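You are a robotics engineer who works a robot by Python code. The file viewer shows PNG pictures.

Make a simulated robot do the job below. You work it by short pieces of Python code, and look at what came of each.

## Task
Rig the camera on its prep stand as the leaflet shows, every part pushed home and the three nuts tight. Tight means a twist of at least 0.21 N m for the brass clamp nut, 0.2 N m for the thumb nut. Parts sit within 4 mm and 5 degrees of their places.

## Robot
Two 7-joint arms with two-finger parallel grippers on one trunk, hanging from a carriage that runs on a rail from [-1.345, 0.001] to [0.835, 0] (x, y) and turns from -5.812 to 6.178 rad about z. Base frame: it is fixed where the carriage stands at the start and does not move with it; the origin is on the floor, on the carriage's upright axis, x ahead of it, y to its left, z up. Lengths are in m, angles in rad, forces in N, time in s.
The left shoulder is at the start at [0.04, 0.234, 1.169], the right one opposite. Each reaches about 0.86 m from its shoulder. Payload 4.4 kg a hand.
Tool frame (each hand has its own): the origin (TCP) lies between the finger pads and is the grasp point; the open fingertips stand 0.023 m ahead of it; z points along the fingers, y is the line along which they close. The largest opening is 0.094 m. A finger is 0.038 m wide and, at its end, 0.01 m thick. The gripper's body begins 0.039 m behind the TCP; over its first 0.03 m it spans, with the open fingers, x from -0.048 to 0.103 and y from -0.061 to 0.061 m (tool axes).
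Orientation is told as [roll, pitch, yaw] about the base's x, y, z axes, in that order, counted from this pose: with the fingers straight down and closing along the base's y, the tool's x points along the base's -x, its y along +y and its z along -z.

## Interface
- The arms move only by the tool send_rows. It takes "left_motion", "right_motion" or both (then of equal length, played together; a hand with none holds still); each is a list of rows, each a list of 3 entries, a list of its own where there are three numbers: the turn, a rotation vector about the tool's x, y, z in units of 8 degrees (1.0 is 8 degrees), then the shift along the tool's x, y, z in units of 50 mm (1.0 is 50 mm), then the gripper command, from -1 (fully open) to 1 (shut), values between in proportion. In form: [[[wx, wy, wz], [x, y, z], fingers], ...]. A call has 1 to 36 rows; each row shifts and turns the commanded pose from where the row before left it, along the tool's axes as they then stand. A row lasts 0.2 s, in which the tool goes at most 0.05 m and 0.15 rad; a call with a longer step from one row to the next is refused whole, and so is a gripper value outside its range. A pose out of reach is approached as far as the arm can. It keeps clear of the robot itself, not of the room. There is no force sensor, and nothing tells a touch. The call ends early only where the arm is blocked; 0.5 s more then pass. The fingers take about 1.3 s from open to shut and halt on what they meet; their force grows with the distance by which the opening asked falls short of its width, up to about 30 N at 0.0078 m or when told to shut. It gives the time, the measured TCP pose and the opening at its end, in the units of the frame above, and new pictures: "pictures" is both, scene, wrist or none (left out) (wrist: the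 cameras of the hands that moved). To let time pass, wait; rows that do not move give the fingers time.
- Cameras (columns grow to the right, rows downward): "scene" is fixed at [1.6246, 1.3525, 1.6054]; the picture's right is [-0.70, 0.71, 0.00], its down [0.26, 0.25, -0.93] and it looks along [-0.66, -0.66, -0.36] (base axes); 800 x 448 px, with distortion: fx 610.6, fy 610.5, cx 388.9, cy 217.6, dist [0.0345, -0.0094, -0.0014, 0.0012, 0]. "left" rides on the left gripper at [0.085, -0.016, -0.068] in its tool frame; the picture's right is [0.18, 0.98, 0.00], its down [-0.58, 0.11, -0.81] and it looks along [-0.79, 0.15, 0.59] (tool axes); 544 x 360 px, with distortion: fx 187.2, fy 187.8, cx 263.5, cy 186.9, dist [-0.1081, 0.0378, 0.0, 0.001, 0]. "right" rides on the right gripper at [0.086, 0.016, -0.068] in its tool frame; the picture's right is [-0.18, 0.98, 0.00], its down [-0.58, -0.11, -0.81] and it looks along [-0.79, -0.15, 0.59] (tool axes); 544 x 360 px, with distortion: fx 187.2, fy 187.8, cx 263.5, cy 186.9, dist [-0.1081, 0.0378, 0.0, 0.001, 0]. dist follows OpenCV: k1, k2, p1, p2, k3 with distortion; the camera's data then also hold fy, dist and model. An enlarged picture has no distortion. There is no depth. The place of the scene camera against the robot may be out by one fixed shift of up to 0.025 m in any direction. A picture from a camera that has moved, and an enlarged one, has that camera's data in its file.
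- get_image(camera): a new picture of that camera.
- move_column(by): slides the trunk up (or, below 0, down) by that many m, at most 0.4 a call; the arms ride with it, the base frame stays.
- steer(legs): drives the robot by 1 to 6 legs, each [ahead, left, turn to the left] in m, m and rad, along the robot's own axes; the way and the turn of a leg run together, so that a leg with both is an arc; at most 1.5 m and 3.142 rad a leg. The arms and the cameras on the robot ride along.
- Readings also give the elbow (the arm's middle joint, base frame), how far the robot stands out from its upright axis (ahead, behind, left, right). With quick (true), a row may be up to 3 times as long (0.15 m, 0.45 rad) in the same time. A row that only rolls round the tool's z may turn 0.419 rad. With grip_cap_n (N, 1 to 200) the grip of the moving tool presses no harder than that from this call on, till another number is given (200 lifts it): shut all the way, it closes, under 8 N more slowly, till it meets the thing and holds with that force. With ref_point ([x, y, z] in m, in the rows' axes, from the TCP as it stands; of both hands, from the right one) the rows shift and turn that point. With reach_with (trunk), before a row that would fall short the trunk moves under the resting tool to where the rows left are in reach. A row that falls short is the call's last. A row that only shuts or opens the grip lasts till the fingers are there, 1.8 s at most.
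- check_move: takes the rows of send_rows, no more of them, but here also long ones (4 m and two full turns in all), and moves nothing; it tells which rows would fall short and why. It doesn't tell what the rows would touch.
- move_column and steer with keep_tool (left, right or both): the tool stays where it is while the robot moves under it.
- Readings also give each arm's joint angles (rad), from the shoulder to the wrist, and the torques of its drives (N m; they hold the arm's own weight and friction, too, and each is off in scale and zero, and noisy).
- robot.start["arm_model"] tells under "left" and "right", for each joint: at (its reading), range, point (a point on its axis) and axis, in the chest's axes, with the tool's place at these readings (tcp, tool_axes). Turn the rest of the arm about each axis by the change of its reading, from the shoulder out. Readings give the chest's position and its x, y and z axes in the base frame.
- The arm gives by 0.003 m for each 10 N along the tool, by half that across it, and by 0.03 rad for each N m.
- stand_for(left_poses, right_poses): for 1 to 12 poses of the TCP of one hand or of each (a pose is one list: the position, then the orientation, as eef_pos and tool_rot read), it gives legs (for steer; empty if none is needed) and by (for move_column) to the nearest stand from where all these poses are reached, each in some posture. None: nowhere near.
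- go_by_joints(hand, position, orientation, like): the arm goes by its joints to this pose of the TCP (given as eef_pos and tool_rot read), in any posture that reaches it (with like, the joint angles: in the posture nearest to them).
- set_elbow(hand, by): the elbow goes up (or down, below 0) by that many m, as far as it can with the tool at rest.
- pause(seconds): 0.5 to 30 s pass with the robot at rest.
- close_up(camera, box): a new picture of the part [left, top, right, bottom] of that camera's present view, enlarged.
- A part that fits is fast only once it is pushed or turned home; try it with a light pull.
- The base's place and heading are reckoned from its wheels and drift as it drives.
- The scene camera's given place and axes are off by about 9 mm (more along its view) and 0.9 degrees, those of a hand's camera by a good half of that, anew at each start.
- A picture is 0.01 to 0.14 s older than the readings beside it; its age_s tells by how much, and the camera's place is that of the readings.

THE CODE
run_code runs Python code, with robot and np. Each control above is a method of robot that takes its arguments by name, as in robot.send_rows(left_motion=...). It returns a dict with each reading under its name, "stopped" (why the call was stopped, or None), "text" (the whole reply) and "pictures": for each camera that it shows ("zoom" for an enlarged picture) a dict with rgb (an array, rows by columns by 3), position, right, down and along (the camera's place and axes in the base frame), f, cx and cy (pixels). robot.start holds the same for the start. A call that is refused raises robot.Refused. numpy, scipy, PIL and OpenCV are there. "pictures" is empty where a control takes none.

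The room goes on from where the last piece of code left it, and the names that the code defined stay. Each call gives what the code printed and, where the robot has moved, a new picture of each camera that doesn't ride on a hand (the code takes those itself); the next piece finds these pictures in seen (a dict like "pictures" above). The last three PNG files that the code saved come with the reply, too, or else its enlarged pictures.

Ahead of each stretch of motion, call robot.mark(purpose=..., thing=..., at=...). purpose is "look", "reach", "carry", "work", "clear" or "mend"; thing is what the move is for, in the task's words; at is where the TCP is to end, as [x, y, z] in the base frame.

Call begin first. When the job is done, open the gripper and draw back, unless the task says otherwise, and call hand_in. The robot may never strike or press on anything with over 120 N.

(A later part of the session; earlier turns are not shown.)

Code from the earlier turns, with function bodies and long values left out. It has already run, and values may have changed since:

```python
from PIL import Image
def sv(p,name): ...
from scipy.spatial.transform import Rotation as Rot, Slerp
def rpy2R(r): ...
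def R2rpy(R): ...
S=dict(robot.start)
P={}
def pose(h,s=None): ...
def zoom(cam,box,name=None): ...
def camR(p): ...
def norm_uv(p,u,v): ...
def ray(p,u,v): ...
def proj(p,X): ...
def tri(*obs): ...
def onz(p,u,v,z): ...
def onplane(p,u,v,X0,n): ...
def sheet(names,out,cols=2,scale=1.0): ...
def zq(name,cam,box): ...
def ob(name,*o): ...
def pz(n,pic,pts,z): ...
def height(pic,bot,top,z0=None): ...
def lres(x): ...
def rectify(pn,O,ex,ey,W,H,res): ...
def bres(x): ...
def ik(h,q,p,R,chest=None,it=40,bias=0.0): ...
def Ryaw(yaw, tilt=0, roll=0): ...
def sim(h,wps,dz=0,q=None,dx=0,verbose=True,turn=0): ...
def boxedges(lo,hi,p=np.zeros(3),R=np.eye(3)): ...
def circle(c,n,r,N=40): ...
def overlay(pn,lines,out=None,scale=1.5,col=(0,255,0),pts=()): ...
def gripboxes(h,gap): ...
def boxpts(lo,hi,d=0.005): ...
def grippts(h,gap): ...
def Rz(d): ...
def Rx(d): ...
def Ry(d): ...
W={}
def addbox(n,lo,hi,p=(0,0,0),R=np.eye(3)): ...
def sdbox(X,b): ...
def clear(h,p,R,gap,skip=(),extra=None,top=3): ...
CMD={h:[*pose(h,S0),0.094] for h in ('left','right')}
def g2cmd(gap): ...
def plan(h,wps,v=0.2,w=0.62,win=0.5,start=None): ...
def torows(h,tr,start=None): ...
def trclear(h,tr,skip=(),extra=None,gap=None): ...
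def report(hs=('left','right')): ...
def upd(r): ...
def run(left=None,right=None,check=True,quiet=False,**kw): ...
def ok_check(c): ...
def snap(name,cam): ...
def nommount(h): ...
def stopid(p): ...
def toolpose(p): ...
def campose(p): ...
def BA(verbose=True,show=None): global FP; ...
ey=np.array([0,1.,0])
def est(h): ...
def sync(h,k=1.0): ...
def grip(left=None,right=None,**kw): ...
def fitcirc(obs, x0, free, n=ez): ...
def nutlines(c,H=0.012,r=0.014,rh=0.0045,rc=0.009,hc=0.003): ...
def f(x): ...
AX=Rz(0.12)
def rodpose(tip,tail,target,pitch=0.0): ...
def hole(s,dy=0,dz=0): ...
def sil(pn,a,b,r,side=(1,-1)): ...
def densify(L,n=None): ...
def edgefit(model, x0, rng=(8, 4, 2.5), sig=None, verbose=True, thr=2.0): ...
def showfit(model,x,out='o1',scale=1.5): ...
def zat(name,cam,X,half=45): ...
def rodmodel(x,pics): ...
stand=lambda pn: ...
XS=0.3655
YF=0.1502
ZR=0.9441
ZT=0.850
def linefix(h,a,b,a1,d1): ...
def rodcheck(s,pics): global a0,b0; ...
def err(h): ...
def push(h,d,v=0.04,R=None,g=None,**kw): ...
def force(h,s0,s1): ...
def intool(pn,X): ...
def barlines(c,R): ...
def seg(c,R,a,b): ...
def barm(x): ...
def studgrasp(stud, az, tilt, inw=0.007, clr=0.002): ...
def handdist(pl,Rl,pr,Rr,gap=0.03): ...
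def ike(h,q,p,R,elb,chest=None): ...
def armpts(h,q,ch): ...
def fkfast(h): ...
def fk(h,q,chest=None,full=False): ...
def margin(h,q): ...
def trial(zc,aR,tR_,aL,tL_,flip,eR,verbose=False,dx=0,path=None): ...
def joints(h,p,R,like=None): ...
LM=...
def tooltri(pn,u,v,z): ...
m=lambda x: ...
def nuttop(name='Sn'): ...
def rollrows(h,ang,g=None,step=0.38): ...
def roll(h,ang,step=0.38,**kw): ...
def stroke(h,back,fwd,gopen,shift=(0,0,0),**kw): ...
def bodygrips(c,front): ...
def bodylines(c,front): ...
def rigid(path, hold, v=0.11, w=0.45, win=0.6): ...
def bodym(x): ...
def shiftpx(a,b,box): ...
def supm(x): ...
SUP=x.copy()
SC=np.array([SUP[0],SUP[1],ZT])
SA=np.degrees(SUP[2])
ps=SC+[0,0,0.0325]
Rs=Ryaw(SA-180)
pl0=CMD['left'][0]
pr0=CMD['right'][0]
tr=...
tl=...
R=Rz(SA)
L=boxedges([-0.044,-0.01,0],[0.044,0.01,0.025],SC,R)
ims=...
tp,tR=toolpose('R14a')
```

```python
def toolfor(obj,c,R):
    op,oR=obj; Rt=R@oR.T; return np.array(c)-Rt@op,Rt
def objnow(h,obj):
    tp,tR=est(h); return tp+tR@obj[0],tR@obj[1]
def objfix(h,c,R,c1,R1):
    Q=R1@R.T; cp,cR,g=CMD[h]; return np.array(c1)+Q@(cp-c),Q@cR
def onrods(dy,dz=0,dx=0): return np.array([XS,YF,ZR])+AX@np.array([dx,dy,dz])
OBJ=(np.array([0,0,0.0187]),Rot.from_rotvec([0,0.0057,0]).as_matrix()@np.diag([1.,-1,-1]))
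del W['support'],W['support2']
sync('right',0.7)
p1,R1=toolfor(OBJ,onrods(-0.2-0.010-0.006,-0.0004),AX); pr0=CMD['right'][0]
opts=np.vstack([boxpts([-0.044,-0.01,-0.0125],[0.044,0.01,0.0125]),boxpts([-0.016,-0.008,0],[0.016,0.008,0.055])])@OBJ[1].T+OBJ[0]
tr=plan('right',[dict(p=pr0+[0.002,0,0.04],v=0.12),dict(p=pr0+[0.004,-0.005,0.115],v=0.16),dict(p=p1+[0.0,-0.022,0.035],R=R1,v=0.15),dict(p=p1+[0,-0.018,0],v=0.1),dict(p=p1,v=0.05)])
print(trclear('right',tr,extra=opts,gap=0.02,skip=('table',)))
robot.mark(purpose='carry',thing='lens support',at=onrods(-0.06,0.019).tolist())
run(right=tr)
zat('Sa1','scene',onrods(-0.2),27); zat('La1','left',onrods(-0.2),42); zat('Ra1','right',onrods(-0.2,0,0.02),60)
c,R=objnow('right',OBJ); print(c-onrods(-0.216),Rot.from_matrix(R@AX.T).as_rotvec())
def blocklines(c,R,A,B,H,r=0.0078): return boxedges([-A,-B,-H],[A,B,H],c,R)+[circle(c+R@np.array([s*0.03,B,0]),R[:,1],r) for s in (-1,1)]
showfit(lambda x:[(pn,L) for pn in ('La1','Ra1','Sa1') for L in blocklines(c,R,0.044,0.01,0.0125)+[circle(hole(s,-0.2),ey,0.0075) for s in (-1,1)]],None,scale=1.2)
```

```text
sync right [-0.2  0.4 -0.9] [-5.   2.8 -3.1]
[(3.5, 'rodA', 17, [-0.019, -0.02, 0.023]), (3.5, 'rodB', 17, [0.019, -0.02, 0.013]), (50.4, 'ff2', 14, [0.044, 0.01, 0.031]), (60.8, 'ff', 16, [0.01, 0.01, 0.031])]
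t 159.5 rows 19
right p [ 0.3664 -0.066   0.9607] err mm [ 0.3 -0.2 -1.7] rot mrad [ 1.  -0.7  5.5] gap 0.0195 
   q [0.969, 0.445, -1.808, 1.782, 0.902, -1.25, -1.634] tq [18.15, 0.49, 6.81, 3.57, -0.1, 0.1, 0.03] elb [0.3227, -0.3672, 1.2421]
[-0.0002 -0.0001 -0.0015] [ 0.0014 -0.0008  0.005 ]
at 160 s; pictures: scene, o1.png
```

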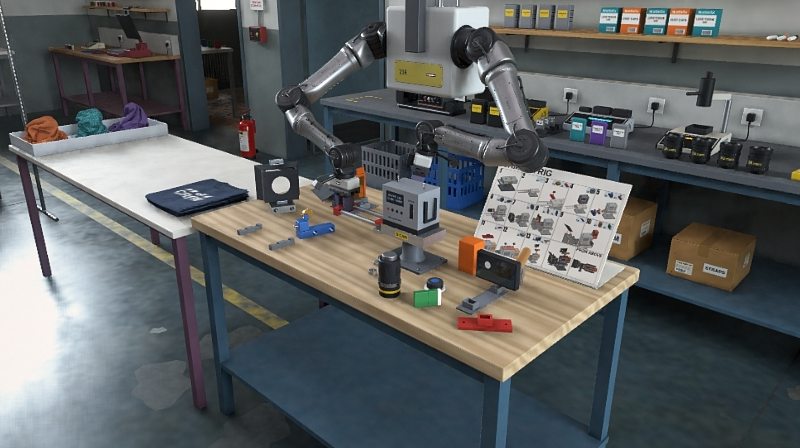

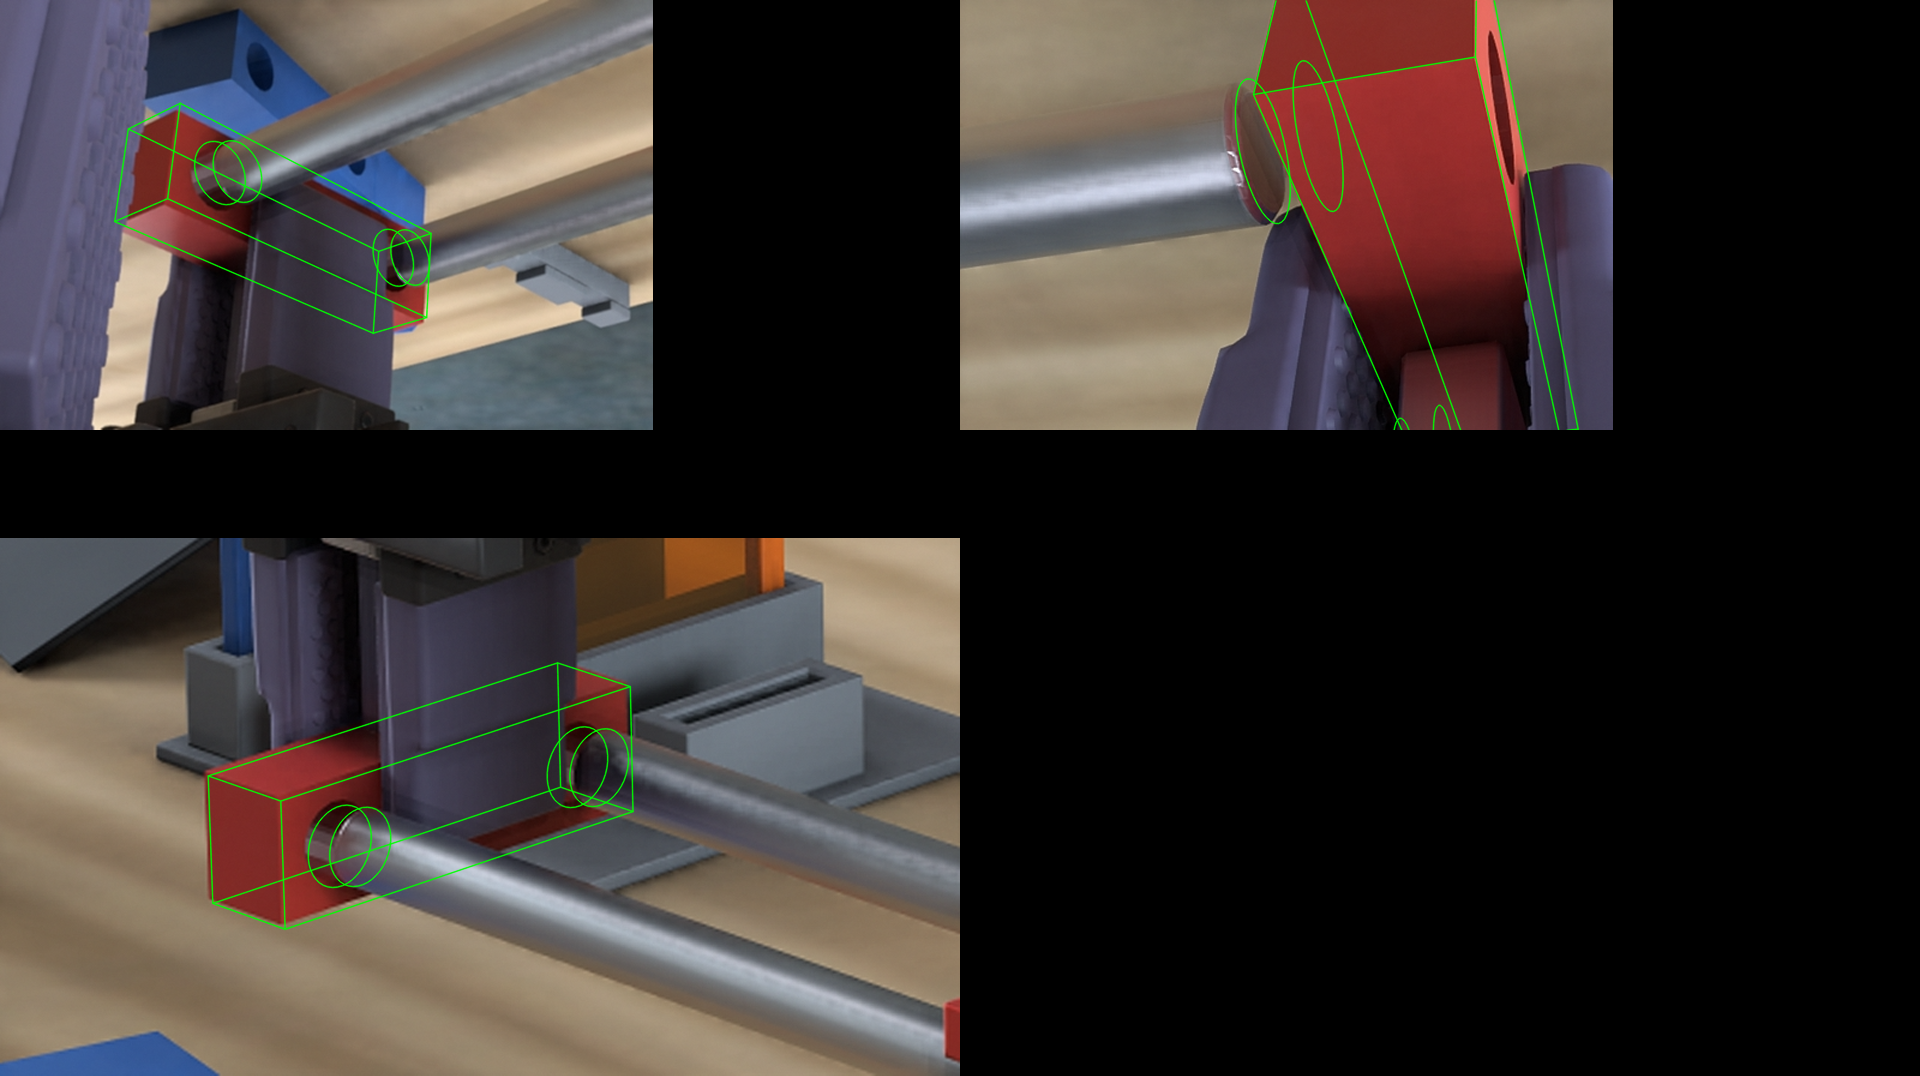

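```python
def rodsm(x,pics=('Sa1','La1')):
    o=[]
    for k,s in enumerate((-1,1)):
        a=hole(s,-0.2)+[x[2*k],0,x[2*k+1]]; b=hole(s,0)+[x[2*k]*0.3,0,-0.0003]
        for pn in pics: o+=[(pn,L) for L in sil(pn,a+(b-a)*0.06,a+(b-a)*0.42,0.0075)]
    return o
xr=edgefit(rodsm,np.zeros(4),rng=(4,2.5)); print('rod tail offsets mm',xr*1000)
def blkm(x):
    c=x[:3]; R=Rot.from_rotvec(x[3:6]).as_matrix()@AX; A,B,H=0.044,0.01,0.0124; o=[]
    for a,b in (((A,-B,-H),(A,-B,H)),((A,B,-H),(A,B,H)),((A,-B,H),(A,B,H)),((A,-B,-H),(A,B,-H)),((A,-B,H),(0.02,-B,H)),((A,B,-H),(0.025,B,-H)),((-0.005,B,-H),(-0.03,B,-H)),((-A,B,H),(-A,B,0.004)),((-A,B,H),(-A,-0.003,H))): o.append(('Sa1',seg(c,R,a,b)))
    for a,b in (((-A,B,-H),(-A,B,H)),((-A,B,H),(-A,-0.005,H)),((-A,B,-H),(-A,0,-H)),((-A,B,-H),(-0.028,B,-H)),((-A,-B,H),(-0.025,-B,H)),((A,B,0.003),(A,B,H))): o.append(('La1',seg(c,R,a,b)))
    return o
rv=Rot.from_matrix(R@AX.T).as_rotvec()
x=edgefit(blkm,np.r_[c+[0,0,0.001],rv],rng=(5,3,2),sig=[0.002,0.001,0.002,0.002,0.004,0.002]); showfit(lambda x:blkm(x)+rodsm(xr),x,scale=1.4)
print('block-rods mm',(x[:3]-onrods(-0.216))*1000,x[3:]*1000,'vs kin',(x[:3]-c)*1000)
```

```text
fit [0.0009 0.0005 0.0006 0.0005] med|r| [0.2, 0.2, 0.4, 0.7, 0.2, 0.3, 0.4, 0.4]
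rod tail offsets mm [0.9309 0.5387 0.5539 0.5261]
fit [ 0.3658 -0.0669  0.9435 -0.0086  0.0065  0.0053] med|r| [0.1, 0.2, 0.6, 0.4, 0.2, 0.3, 1.5, 0.3, 1.3, 0.2, 0.1, 0.5, 0.3, 0.6, 0.3]
block-rods mm [-0.1485 -1.1105 -0.5843] [-8.5814  6.4966  5.339 ] vs kin [ 0.0188 -1.0283  0.8954]
at 160 s; pictures: none, as the robot has not moved
```

View /workdir/runs/start0/o1.png

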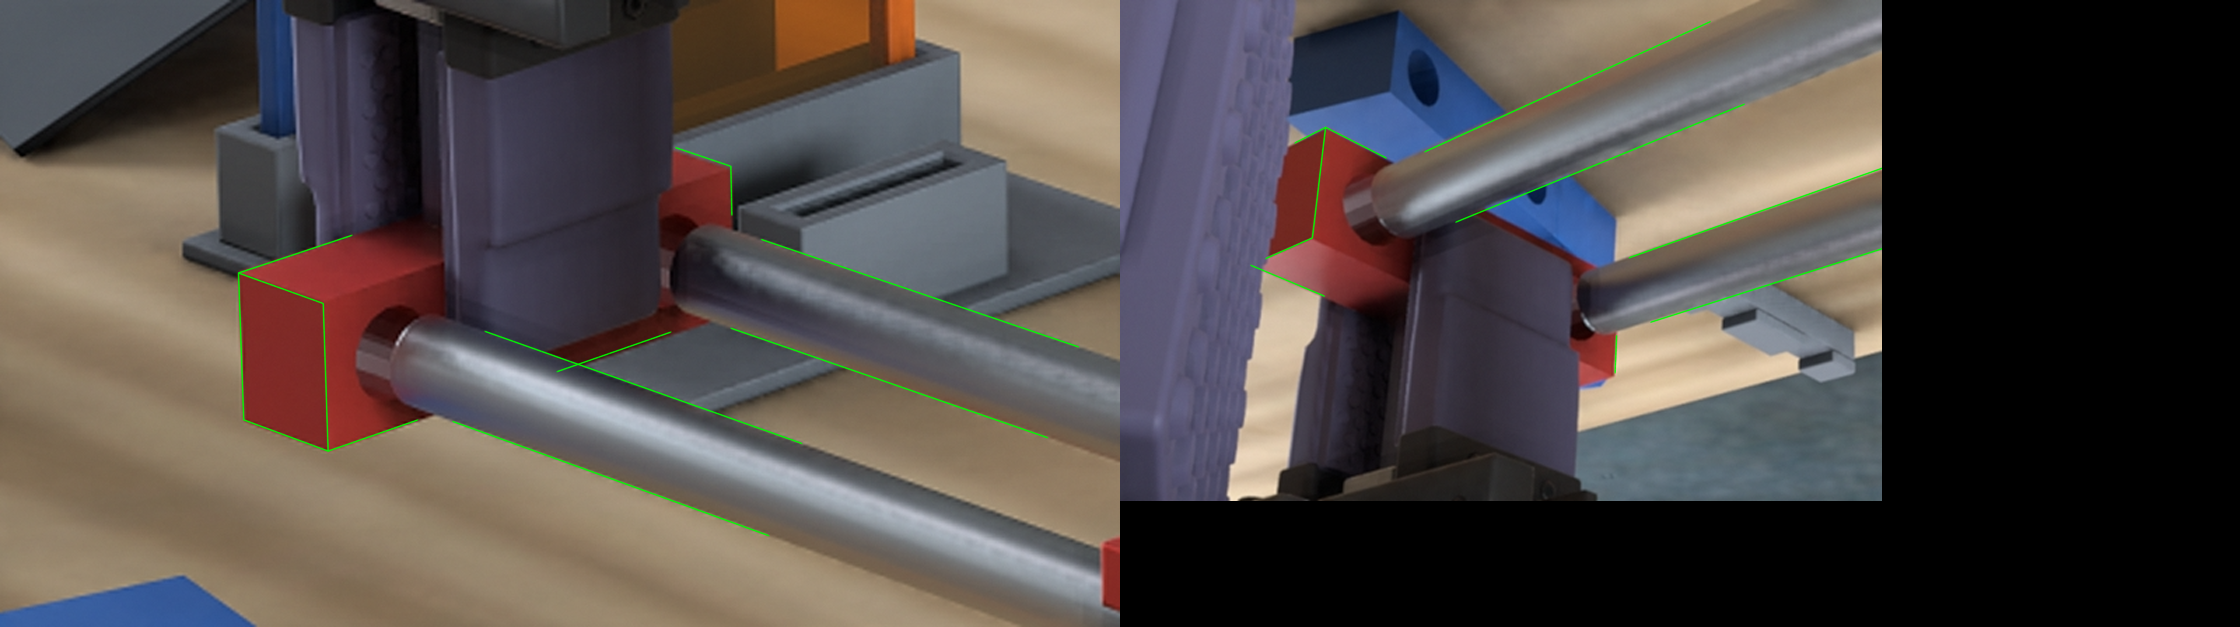

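```python
RT=np.array([0.0006,0,0.0004])
robot.mark(purpose='work',thing='lens support',at=onrods(-0.06,0.019).tolist())
Rm=Rot.from_rotvec([-0.002,0.003,0.005]).as_matrix()@AX
p1,R1=objfix('right',x[:3],Rm,onrods(-0.2125)+RT,AX); e0=err('right'); s0=dict(S)
run(right=plan('right',[dict(p=p1,R=R1,T=0.4),dict(p=p1+AX@ey*0.012,v=0.02)],win=0.2),quiet=True)
print(err('right')-e0,force('right',s0,S)); zat('Sa2','scene',onrods(-0.2),27); sv(P['Sa2'],'o2.png')
```

```text
[0.151  0.2512 0.6441] [ 2.   1.  -0.1 -0.1  0.1 -0. ]
at 161 s; pictures: scene, o2.png
```

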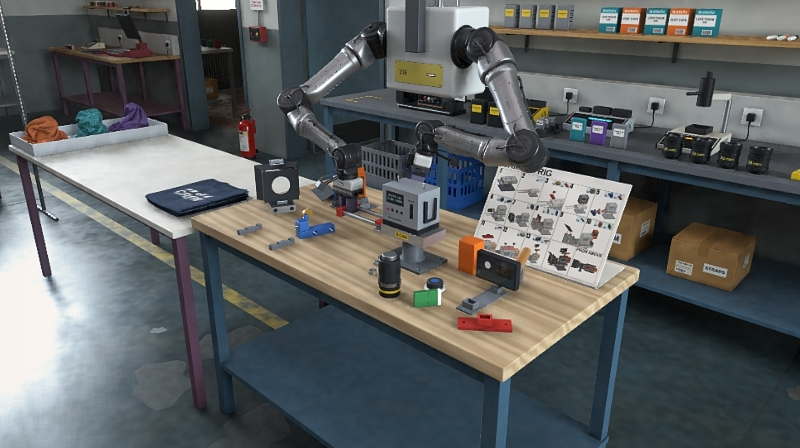

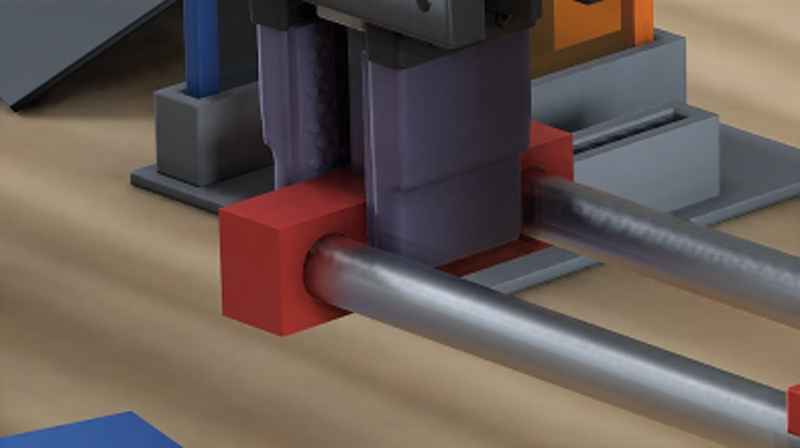

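```python
s0=dict(S); push('right',AX@np.array([-0.0004,0.128,-0.0005]),v=0.08); print(force('right',s0,S))
h1=tri(('Sff2',387,316),('R13b',782-544,133)); h2=tri(('Sff2',561,280),('R13b',640-544,179),('L13a',125,499-358)); print(h1,h2)
d=h1[0]-h2[0]; ang=np.arctan2(d[1],d[0]); R=Rot.from_rotvec([0,0,ang]).as_matrix(); c=(h1[0]+h2[0])/2-R[:,1]*0.017; c[2]=ZT
for n,o in dict(gb_top_rear=(('Sff2',222,213),('R13b',975-544,184)),gb_top_front=(('Sff2',180,181),('R13b',983-544,238)),gb_in=(('Sff2',318,191),('R13b',868-544,222)),shaft=(('Sff2',166,252),('R13b',1002-544,165)),ext=(('Sff2',229,388),('R13b',921-544,60)),gear=(('Sff2',311,119),('R13b',873-544,290))).items():
    X,e=tri(*o); print(n,R.T@(X-c),e)
def ffm(x):
    c=np.array([x[0],x[1],ZT]); R=Rot.from_rotvec([0,0,x[2]]).as_matrix(); B,H,hz,E=x[3:7]; A=0.044; o=[]
    for a,b in (((-A,B,0),(E,B,0)),((-A,B,H),(A,B,H)),((-A,-B,H),(0.03,-B,H)),((-A,-B,H),(-A,B,H)),((E,B,0),(E,-B,0)),((E,-B,0),(E,-B,H)),((E,B,0),(E,B,H))): o.append(('Sff2',seg(c,R,a,b)))
    for a,b in (((0.025,B,0),(E,B,0)),((E,B,0),(E,B,H)),((-A,B,0),(-A,B,H)),((-A,B,H),(-A,-B,H)),((0.02,-B,H),(A,-B,H))): o.append(('R13b',seg(c,R,a,b)))
    for a,b in (((-A,-B,0),(-A,B,0)),((-A,-B,H),(-A,B,H)),((-A,B,0),(-A,B,H)),((-A,-B,0),(-A,-B,H)),((-A,B,0),(0.04,B,0)),((-A,-B,H),(0.0,-B,H))): o.append(('R7c',seg(c,R,a,b)))
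    for pn in ('Sff2','R13b'):
        for s in (-1,1): o.append((pn,circle(c+R@np.array([s*0.03,B,hz]),R[:,1],x[7],24)))
    return o
x=edgefit(ffm,[c[0],c[1],ang,0.017,0.025,0.0129,0.082,0.0076],rng=(8,4,2.5)); showfit(ffm,x,scale=1.1); FFX=x.copy(); print(np.degrees(x[2]))
```

```text
push [ -0.7 128.   -0.5] lag change [-1.  -0.3  0.9] pos [0.365  0.0786 0.9633] gap 0.0195 tq [18.35, -2.95, 6.99, 3.22, 0.05, 0.1, 0.13]
[-1.8  3.7 -0.6 -0.6  0.  -0.1]
(array([ 0.4473, -0.1304,  0.8628]), array([0.06, 0.06])) (array([ 0.3907, -0.113 ,  0.8641]), array([0.6 , 0.28, 0.42]))
gb_top_rear [0.0833 0.0206 0.0588] [0.28 0.28]
gb_top_front [ 0.0844 -0.0134  0.0589] [0.89 0.89]
gb_in [0.0497 0.0138 0.0581] [0.94 0.94]
shaft [0.096  0.0031 0.0426] [0.53 0.53]
ext [ 0.0836  0.0187 -0.    ] [0.11 0.11]
gear [ 0.0452 -0.0002  0.0764] [0.69 0.69]
fit [ 0.4147 -0.1378 -0.2716  0.017   0.0255  0.0131  0.0835  0.0077] med|r| [0.8, 0.5, 0.2, 0.5, 0.3, 0.2, 0.2, 1.5, 0.0, 0.2, 0.7, 0.3, 2.1, 0.6, 0.2, 0.2, 0.5, 0.3, 0.1, 0.3, 1.0, 0.8]
-15.55893032923561
at 163 s; pictures: scene, o1.png
```

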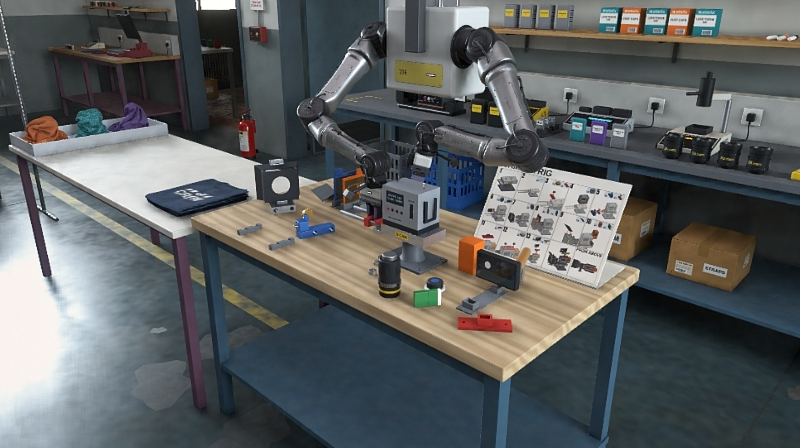

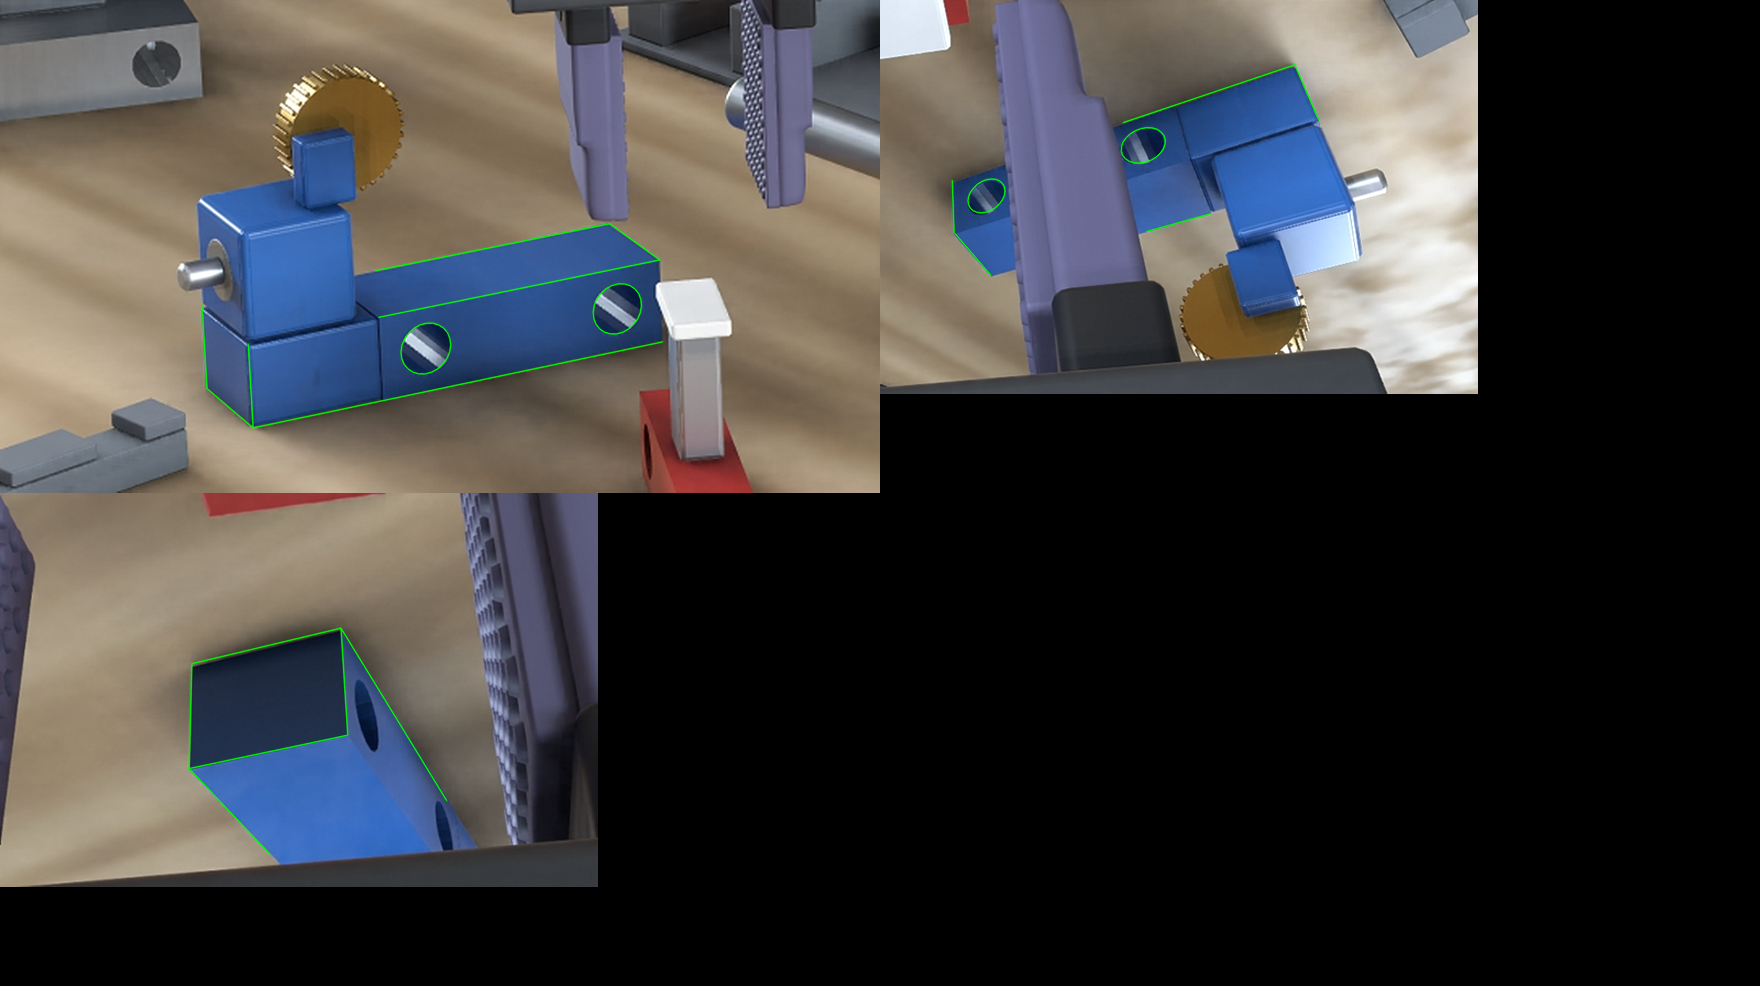

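```python
FC=np.array([FFX[0],FFX[1],ZT]); FA=np.degrees(FFX[2])
def addff(c,R):
    addbox('ff',[-0.044,-0.017,0],[0.084,0.017,0.0255],c,R); addbox('ff2',[0.05,-0.017,0],[0.084,0.017,0.059],c,R); addbox('ff3',[0.026,-0.007,0.057],[0.064,0.012,0.0955],c,R); addbox('ff4',[0.08,-0.004,0.038],[0.097,0.004,0.047],c,R)
def addsup(dy):
    c=onrods(dy,-0.0125); addbox('support',[-0.044,-0.01,0],[0.044,0.01,0.025],c,AX); addbox('support2',[-0.017,-0.008,0],[0.017,0.008,0.0675],c,AX)
addff(FC,Rz(FA)); addsup(-0.072)
robot.mark(purpose='clear',thing='lens support',at=[0.365,0.07,1.04])
grip(right=0.032); sync('right',0.7)
pf=FC+Rz(FA)@np.array([0.068,0,0.0605]); Rf=Ryaw(FA-180); pr0=CMD['right'][0]; print(clear('right',pf,Rf,0.05))
tr=plan('right',[dict(p=pr0+[0,0,0.072],v=0.12),dict(p=pr0+[0.02,-0.05,0.085],g=0.04),dict(p=pf+[0,0,0.11],R=Rf,g=0.052),dict(p=pf+[0,0,0.065],v=0.1)])
print(trclear('right',tr))
robot.mark(purpose='reach',thing='follow focus',at=pf.tolist())
run(right=tr); zat('R15a','right',FC+Rz(FA)@np.array([0.05,0,0.04]),75); snap('R15','right')
L=[]
for n in ('ff','ff2'): L+=boxedges(*W[n])
overlay('R15a',L,'o1',1.6)
```

```text
grip t 164.2 None 0.0596 0.0315
sync right [-1.2 -0.5  0.5] [ 4.6 -4.   1.6]
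[(4.0, 'ff3', [-0.025, -0.007, -0.039]), (8.0, 'ff2', [0.0, -0.025, 0.003]), (14.4, 'ff', [0.0, -0.025, 0.023])]
[(3.0, 'rodA', 0, [-0.019, 0.026, 0.018]), (3.8, 'rodB', 0, [0.019, -0.026, 0.023]), (4.3, 'support2', 3, [0.014, -0.017, 0.023]), (5.4, 'support', 0, [-0.019, 0.016, 0.023])]
t 167.6 rows 15
right p [ 0.4804 -0.1562  0.9739] err mm [ 0.2 -0.2 -1.6] rot mrad [-2.6  1.8 -0. ] gap 0.0522 
   q [1.005, 0.564, -1.651, 1.543, 1.077, -1.197, -1.777] tq [20.75, 1.69, 6.89, 1.98, -0.04, 0.14, 0.01] elb [0.3187, -0.41, 1.2678]
at 168 s; pictures: scene, R15.png, o1.png
```

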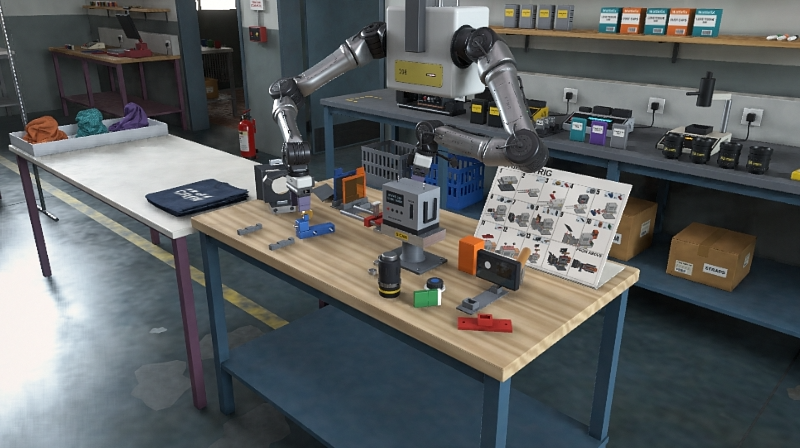

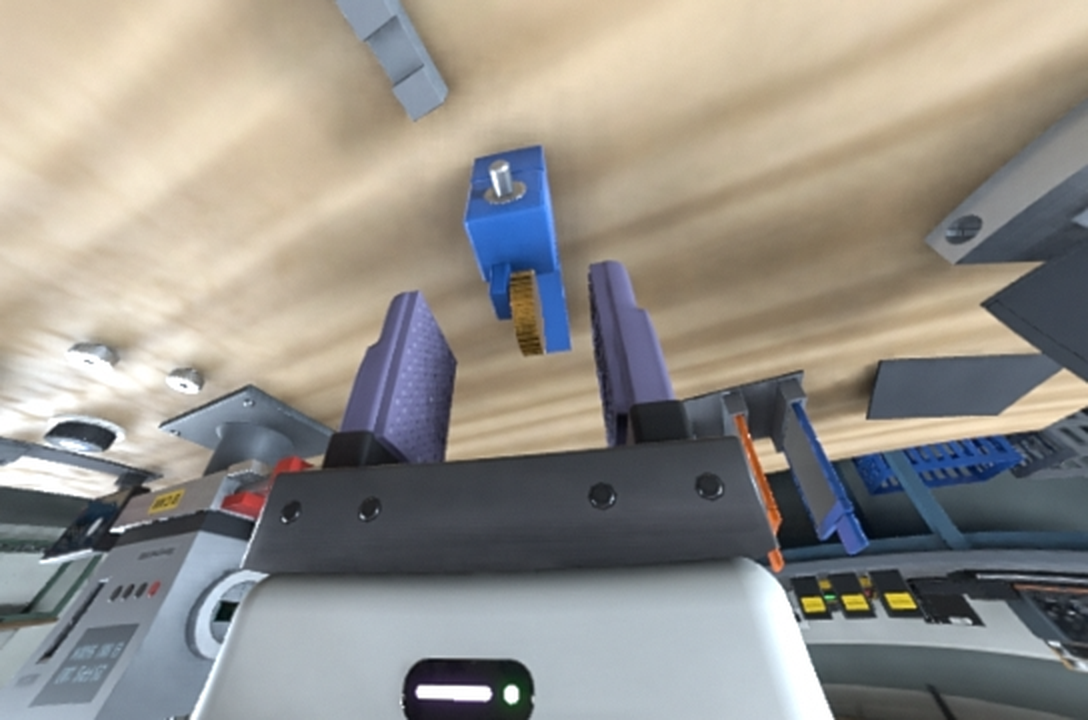

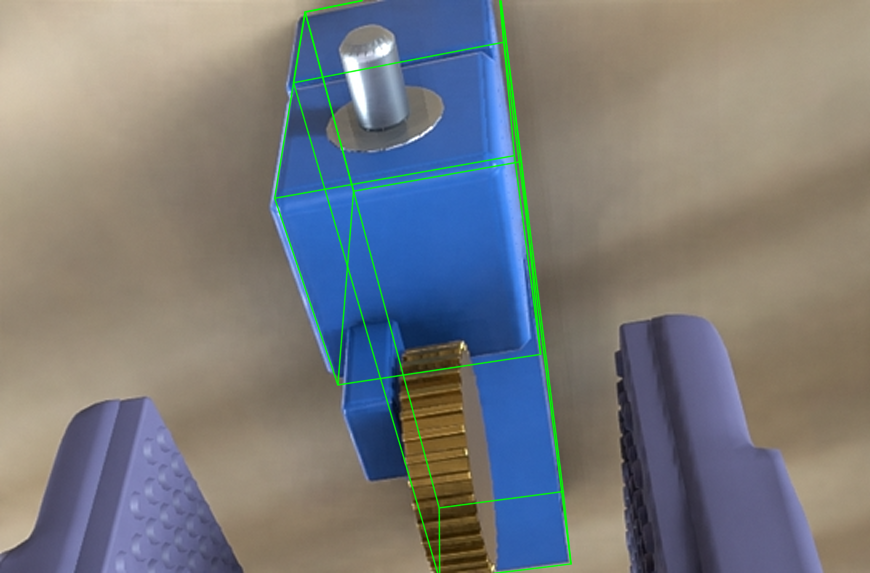

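```python
zq('R15b','right',[425,150,544,230]); zq('R15c','right',[335,175,445,285]); zq('R15d','right',[450,60,544,165]); zq('R15e','right',[10,160,170,235]); zq('R15f','right',[15,255,135,345])
sheet(['R15b','R15c','R15d','R15e','R15f'],'sh1')
sync('right',0.7)
pf=pf+Rz(FA)@np.array([0,0.0005,0.0005])
run(right=plan('right',[dict(p=pf,R=Ryaw(FA-180+0.4),g=0.046,v=0.08)])); sync('right',0)
grip(right=0.0)
zq('R16a','right',[205,80,305,215]); tp,tR=toolpose('R16a')
L=[]
for n in ('ff','ff2'): L+=boxedges(*W[n])
overlay('R16a',L,'o1',1.6)
oc=intool('R16a',FC+[0,0,0.0129]); orv=Rot.from_matrix(tR.T@Rz(FA)@np.diag([1,-1,-1])).as_rotvec(); print(oc,orv)
```

```text
sync right [ 0.5 -0.  -1.1] [-2.4  1.4  0.3]
t 169.4 rows 7
right p [ 0.4796 -0.1553  0.9115] err mm [-0.7  0.2  0.5] rot mrad [-0.2  3.2  4. ] gap 0.047 
   q [0.92, 0.489, -1.667, 1.358, 1.045, -1.089, -1.85] tq [20.78, 2.7, 6.58, 1.95, 0.14, 0.16, 0.04] elb [0.3151, -0.3815, 1.2386]
sync right [-0.5  0.1  0.9] [0.2 2.6 4.2]
grip t 170.4 None 0.0596 0.0339
[-0.0677 -0.0003  0.0493] [0.0015 0.0024 0.0098]
at 170 s; pictures: scene, sh1.png, o1.png
```

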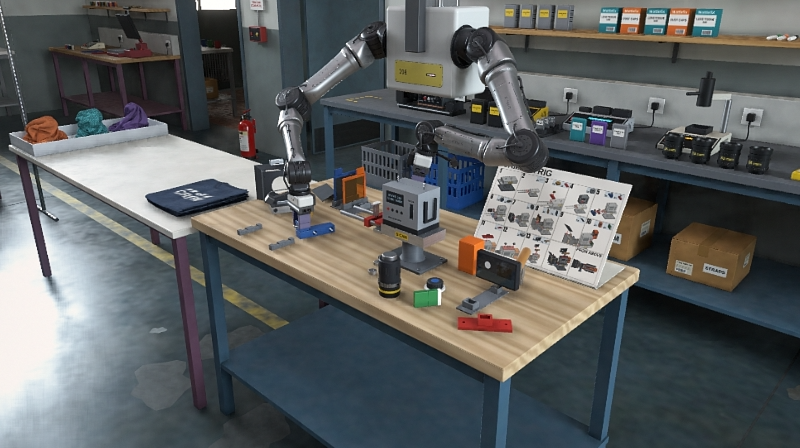

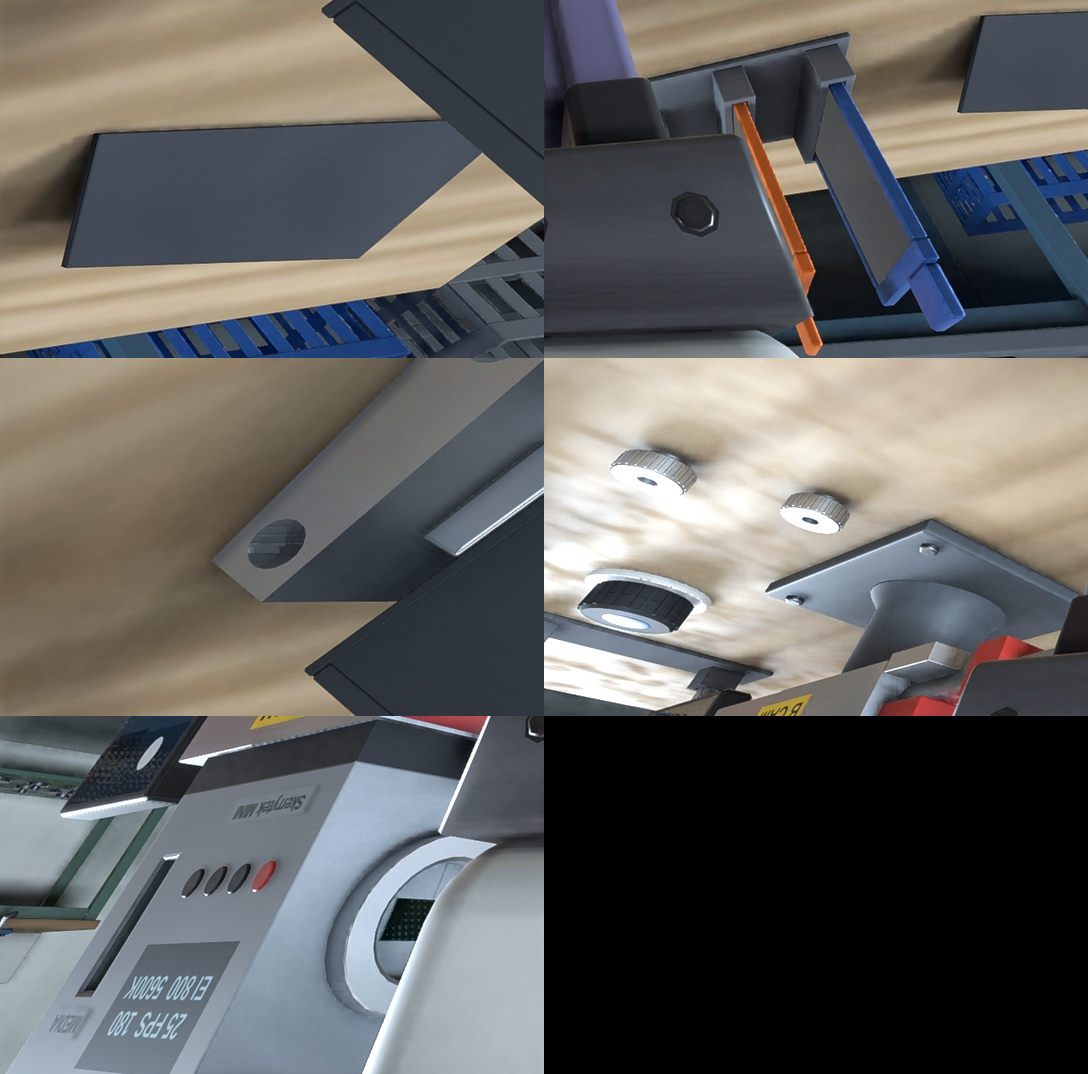

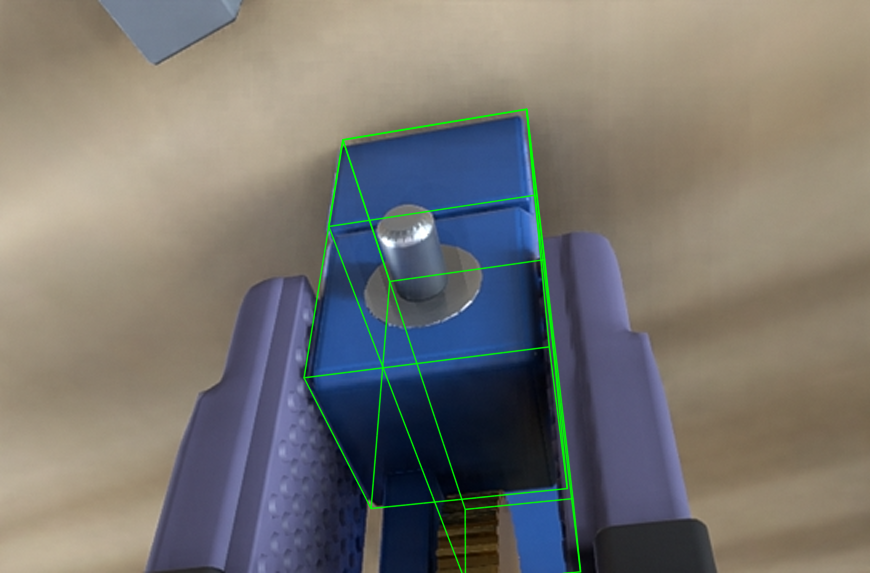

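```python
OBJ=(np.array([-0.0680,0,0.0485]),Rot.from_rotvec([0,0.0024,0]).as_matrix()@np.diag([1.,-1,-1]))
for n in ('ff','ff2','ff3','ff4'): del W[n]
sync('right',0.7)
p1,R1=toolfor(OBJ,onrods(-0.2-0.017-0.006)+RT,AX); pr0=CMD['right'][0]
opts=boxpts([-0.044,-0.017,-0.0125],[0.084,0.017,0.0125])@OBJ[1].T+OBJ[0]
tr=plan('right',[dict(p=pr0+[0,0,0.04],v=0.12),dict(p=p1+[0.005,-0.035,0.002],R=R1,v=0.12),dict(p=p1,v=0.06)])
print(trclear('right',tr,extra=opts,gap=0.034,skip=('table',)))
robot.mark(purpose='carry',thing='follow focus',at=(p1+[0,0.15,0]).tolist())
run(right=tr)
zat('Sa1','scene',onrods(-0.205,0,0.012),33); zat('La1','left',onrods(-0.2),42)
c,R=objnow('right',OBJ); rv=Rot.from_matrix(R@AX.T).as_rotvec(); print(c-onrods(-0.223),rv)
def blkm(x):
    c=x[:3]; R=Rot.from_rotvec(x[3:6]).as_matrix()@AX; A,B,H=0.044,0.017,0.0124; o=[]
    for a,b in (((-0.01,B,-H),(-0.025,B,-H)),((0.04,B,-H),(0.083,B,-H)),((-A,B,H),(0.03,B,H)),((-A,B,H),(-A,B,0.004)),((-A,B,H),(-A,0,H)),((0.0838,-B,-H),(0.0838,-B,H)),((0.0838,-B,-H),(0.0838,B,-H))): o.append(('Sa1',seg(c,R,a,b)))
    for a,b in (((-A,B,-H),(-A,B,H)),((-A,B,H),(-A,0.0,H)),((-A,B,-H),(-A,0,-H)),((-A,B,-H),(-0.028,B,-H)),((-A,B,H),(0.0,B,H))): o.append(('La1',seg(c,R,a,b)))
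    for s in (-1,1):
        t=np.radians(np.linspace(0,110,10)); o.append(('Sa1',c+(np.c_[s*0.03+0.0077*np.cos(t),0*t+B,0.0077*np.sin(t)])@R.T))
    return o
x=edgefit(blkm,np.r_[c+[0,0,0.0005],rv],rng=(6,3,2),sig=[0.002,0.001,0.002,0.002,0.01,0.003]); showfit(lambda x:blkm(x)+rodsm(xr),x,'o2',scale=1.2)
print('block-rods mm',(x[:3]-onrods(-0.223)-RT)*1000,x[3:]*1000,'vs kin',(x[:3]-c)*1000)
```

```text
sync right [-0.2 -0.   1. ] [-0.8  2.8  2.8]
[(6.0, 'rodA', 10, [-0.102, -0.017, 0.056]), (6.0, 'rodB', 10, [-0.043, -0.017, 0.056]), (104.9, 'support2', 10, [-0.025, -0.047, -0.039]), (114.9, 'support', 10, [-0.019, -0.027, 0.023])]
t 173.0 rows 11
right p [ 0.4359 -0.0721  0.9929] err mm [1.2 0.6 0.1] rot mrad [ 3.  -6.4  0.5] gap 0.0339 
   q [1.03, 0.44, -1.709, 1.665, 1.023, -1.276, -1.799] tq [22.56, 0.72, 8.03, 3.26, 0.19, 0.1, 0.02] elb [0.3379, -0.3687, 1.2629]
[0.0023 0.0011 0.0004] [ 0.0019 -0.0069  0.0005]
fit [ 0.368  -0.0724  0.944   0.0015 -0.0055  0.0048] med|r| [2.1, 0.5, 1.5, 0.1, 1.5, 0.3, 0.1, 0.2, 0.3, 0.1, 0.4, 0.9, 1.1, 0.5]
block-rods mm [ 1.4499  0.3983 -0.5254] [ 1.4619 -5.5288  4.7567] vs kin [-0.231  -0.6658 -0.4983]
at 173 s; pictures: scene, o2.png
```

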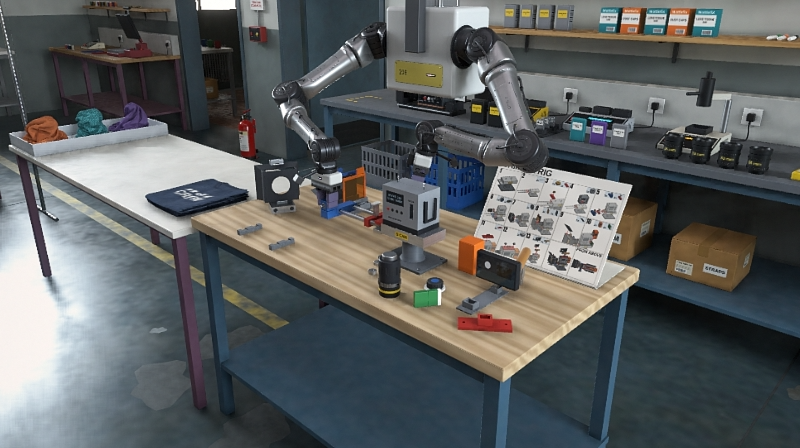

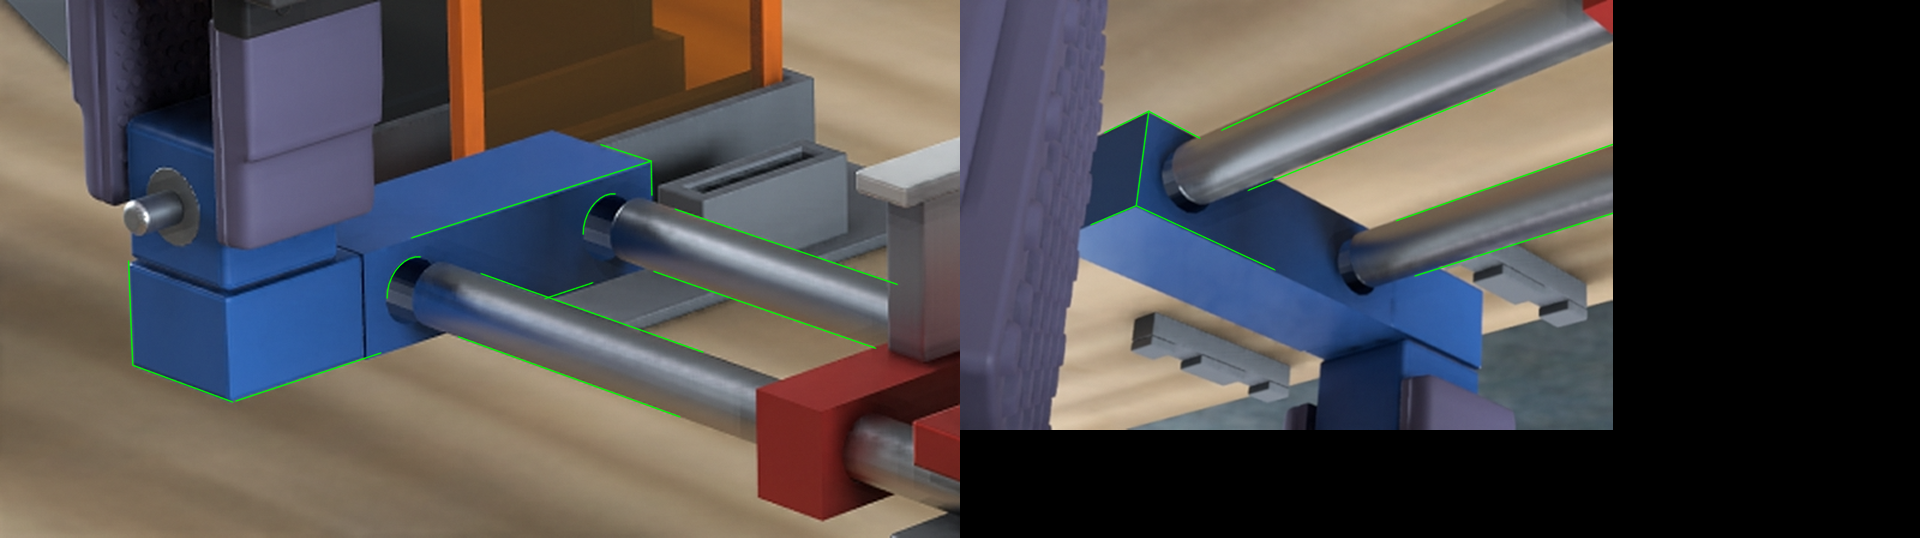

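```python
robot.mark(purpose='work',thing='follow focus',at=[0.434,0.078,0.993])
Rm=Rot.from_rotvec([0.0015,-0.006,0.003]).as_matrix()@AX
p1,R1=objfix('right',x[:3],Rm,onrods(-0.2195)+RT,AX); e0=err('right'); s0=dict(S)
run(right=plan('right',[dict(p=p1,R=R1,T=0.4),dict(p=p1+AX@ey*0.012,v=0.02)],win=0.2),quiet=True)
d=err('right')-e0; print(d,force('right',s0,S))
if d[1]>-1.8:
    s0=dict(S); d=push('right',AX@np.array([-0.0003,0.130,-0.0003]),v=0.07); print(force('right',s0,S)); print(objnow('right',OBJ)[0]-onrods(0))
zat('Sa2','scene',onrods(-0.07,0.01),35); sv(P['Sa2'],'o2.png')
```

```text
[-0.5515 -0.7477 -0.8146] [ 0.6  1.2 -2.6 -0.1 -0.  -0.1]
push [ -0.6 130.   -0.3] lag change [0.5 0.2 0.8] pos [0.4342 0.0728 0.993 ] gap 0.0339 tq [22.21, -3.44, 7.9, 2.89, 0.18, 0.16, 0.08]
[ 0.1  4.8  0.6 -0.7  0.1  0. ]
[ 0.0005 -0.0775  0.0007]
at 177 s; pictures: scene, o2.png
```

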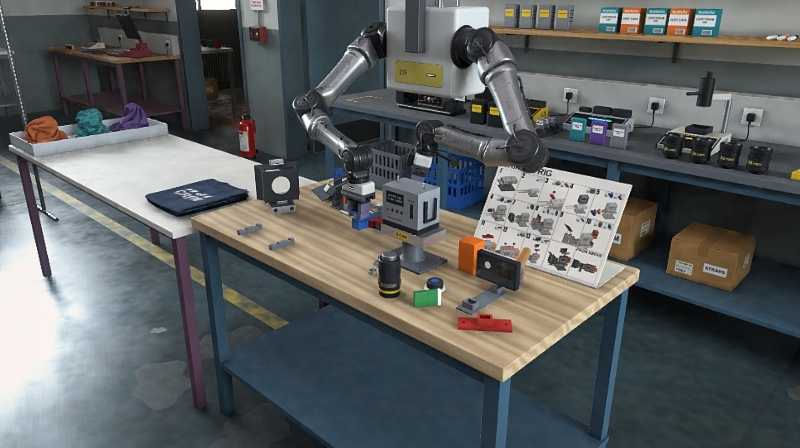

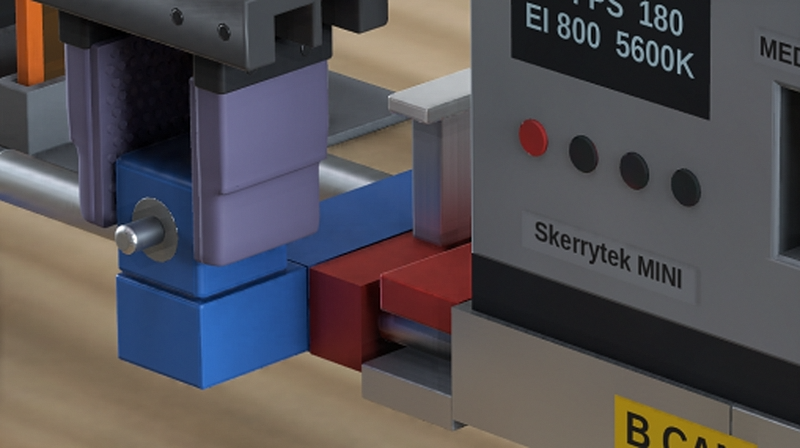

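```python
s0=dict(S); d=push('right',AX@np.array([0,0.0105,0]),v=0.02); print(force('right',s0,S)); print(objnow('right',OBJ)[0]-onrods(0))
zat('Sa3','scene',onrods(-0.06,0.0,0.04),22)
L=boxedges([-0.044,-0.01,-0.0125],[0.044,0.01,0.0125],onrods(-0.045),AX)+boxedges([-0.044,-0.017,-0.0125],[0.084,0.017,0.0125],onrods(-0.072),AX)
overlay('Sa3',L,'o2',1.4)
```

```text
push [-0.  10.5  0. ] lag change [-0.4 -4.8 -1.2] pos [0.4338 0.0785 0.9919] gap 0.0339 tq [20.9, -8.76, 8.97, 3.93, 0.31, 1.77, 0.26]
[ 0.9 10.8 -3.9 -0.1 -0.  -0.2]
[ 0.     -0.0728 -0.0003]
at 178 s; pictures: scene, o2.png
```

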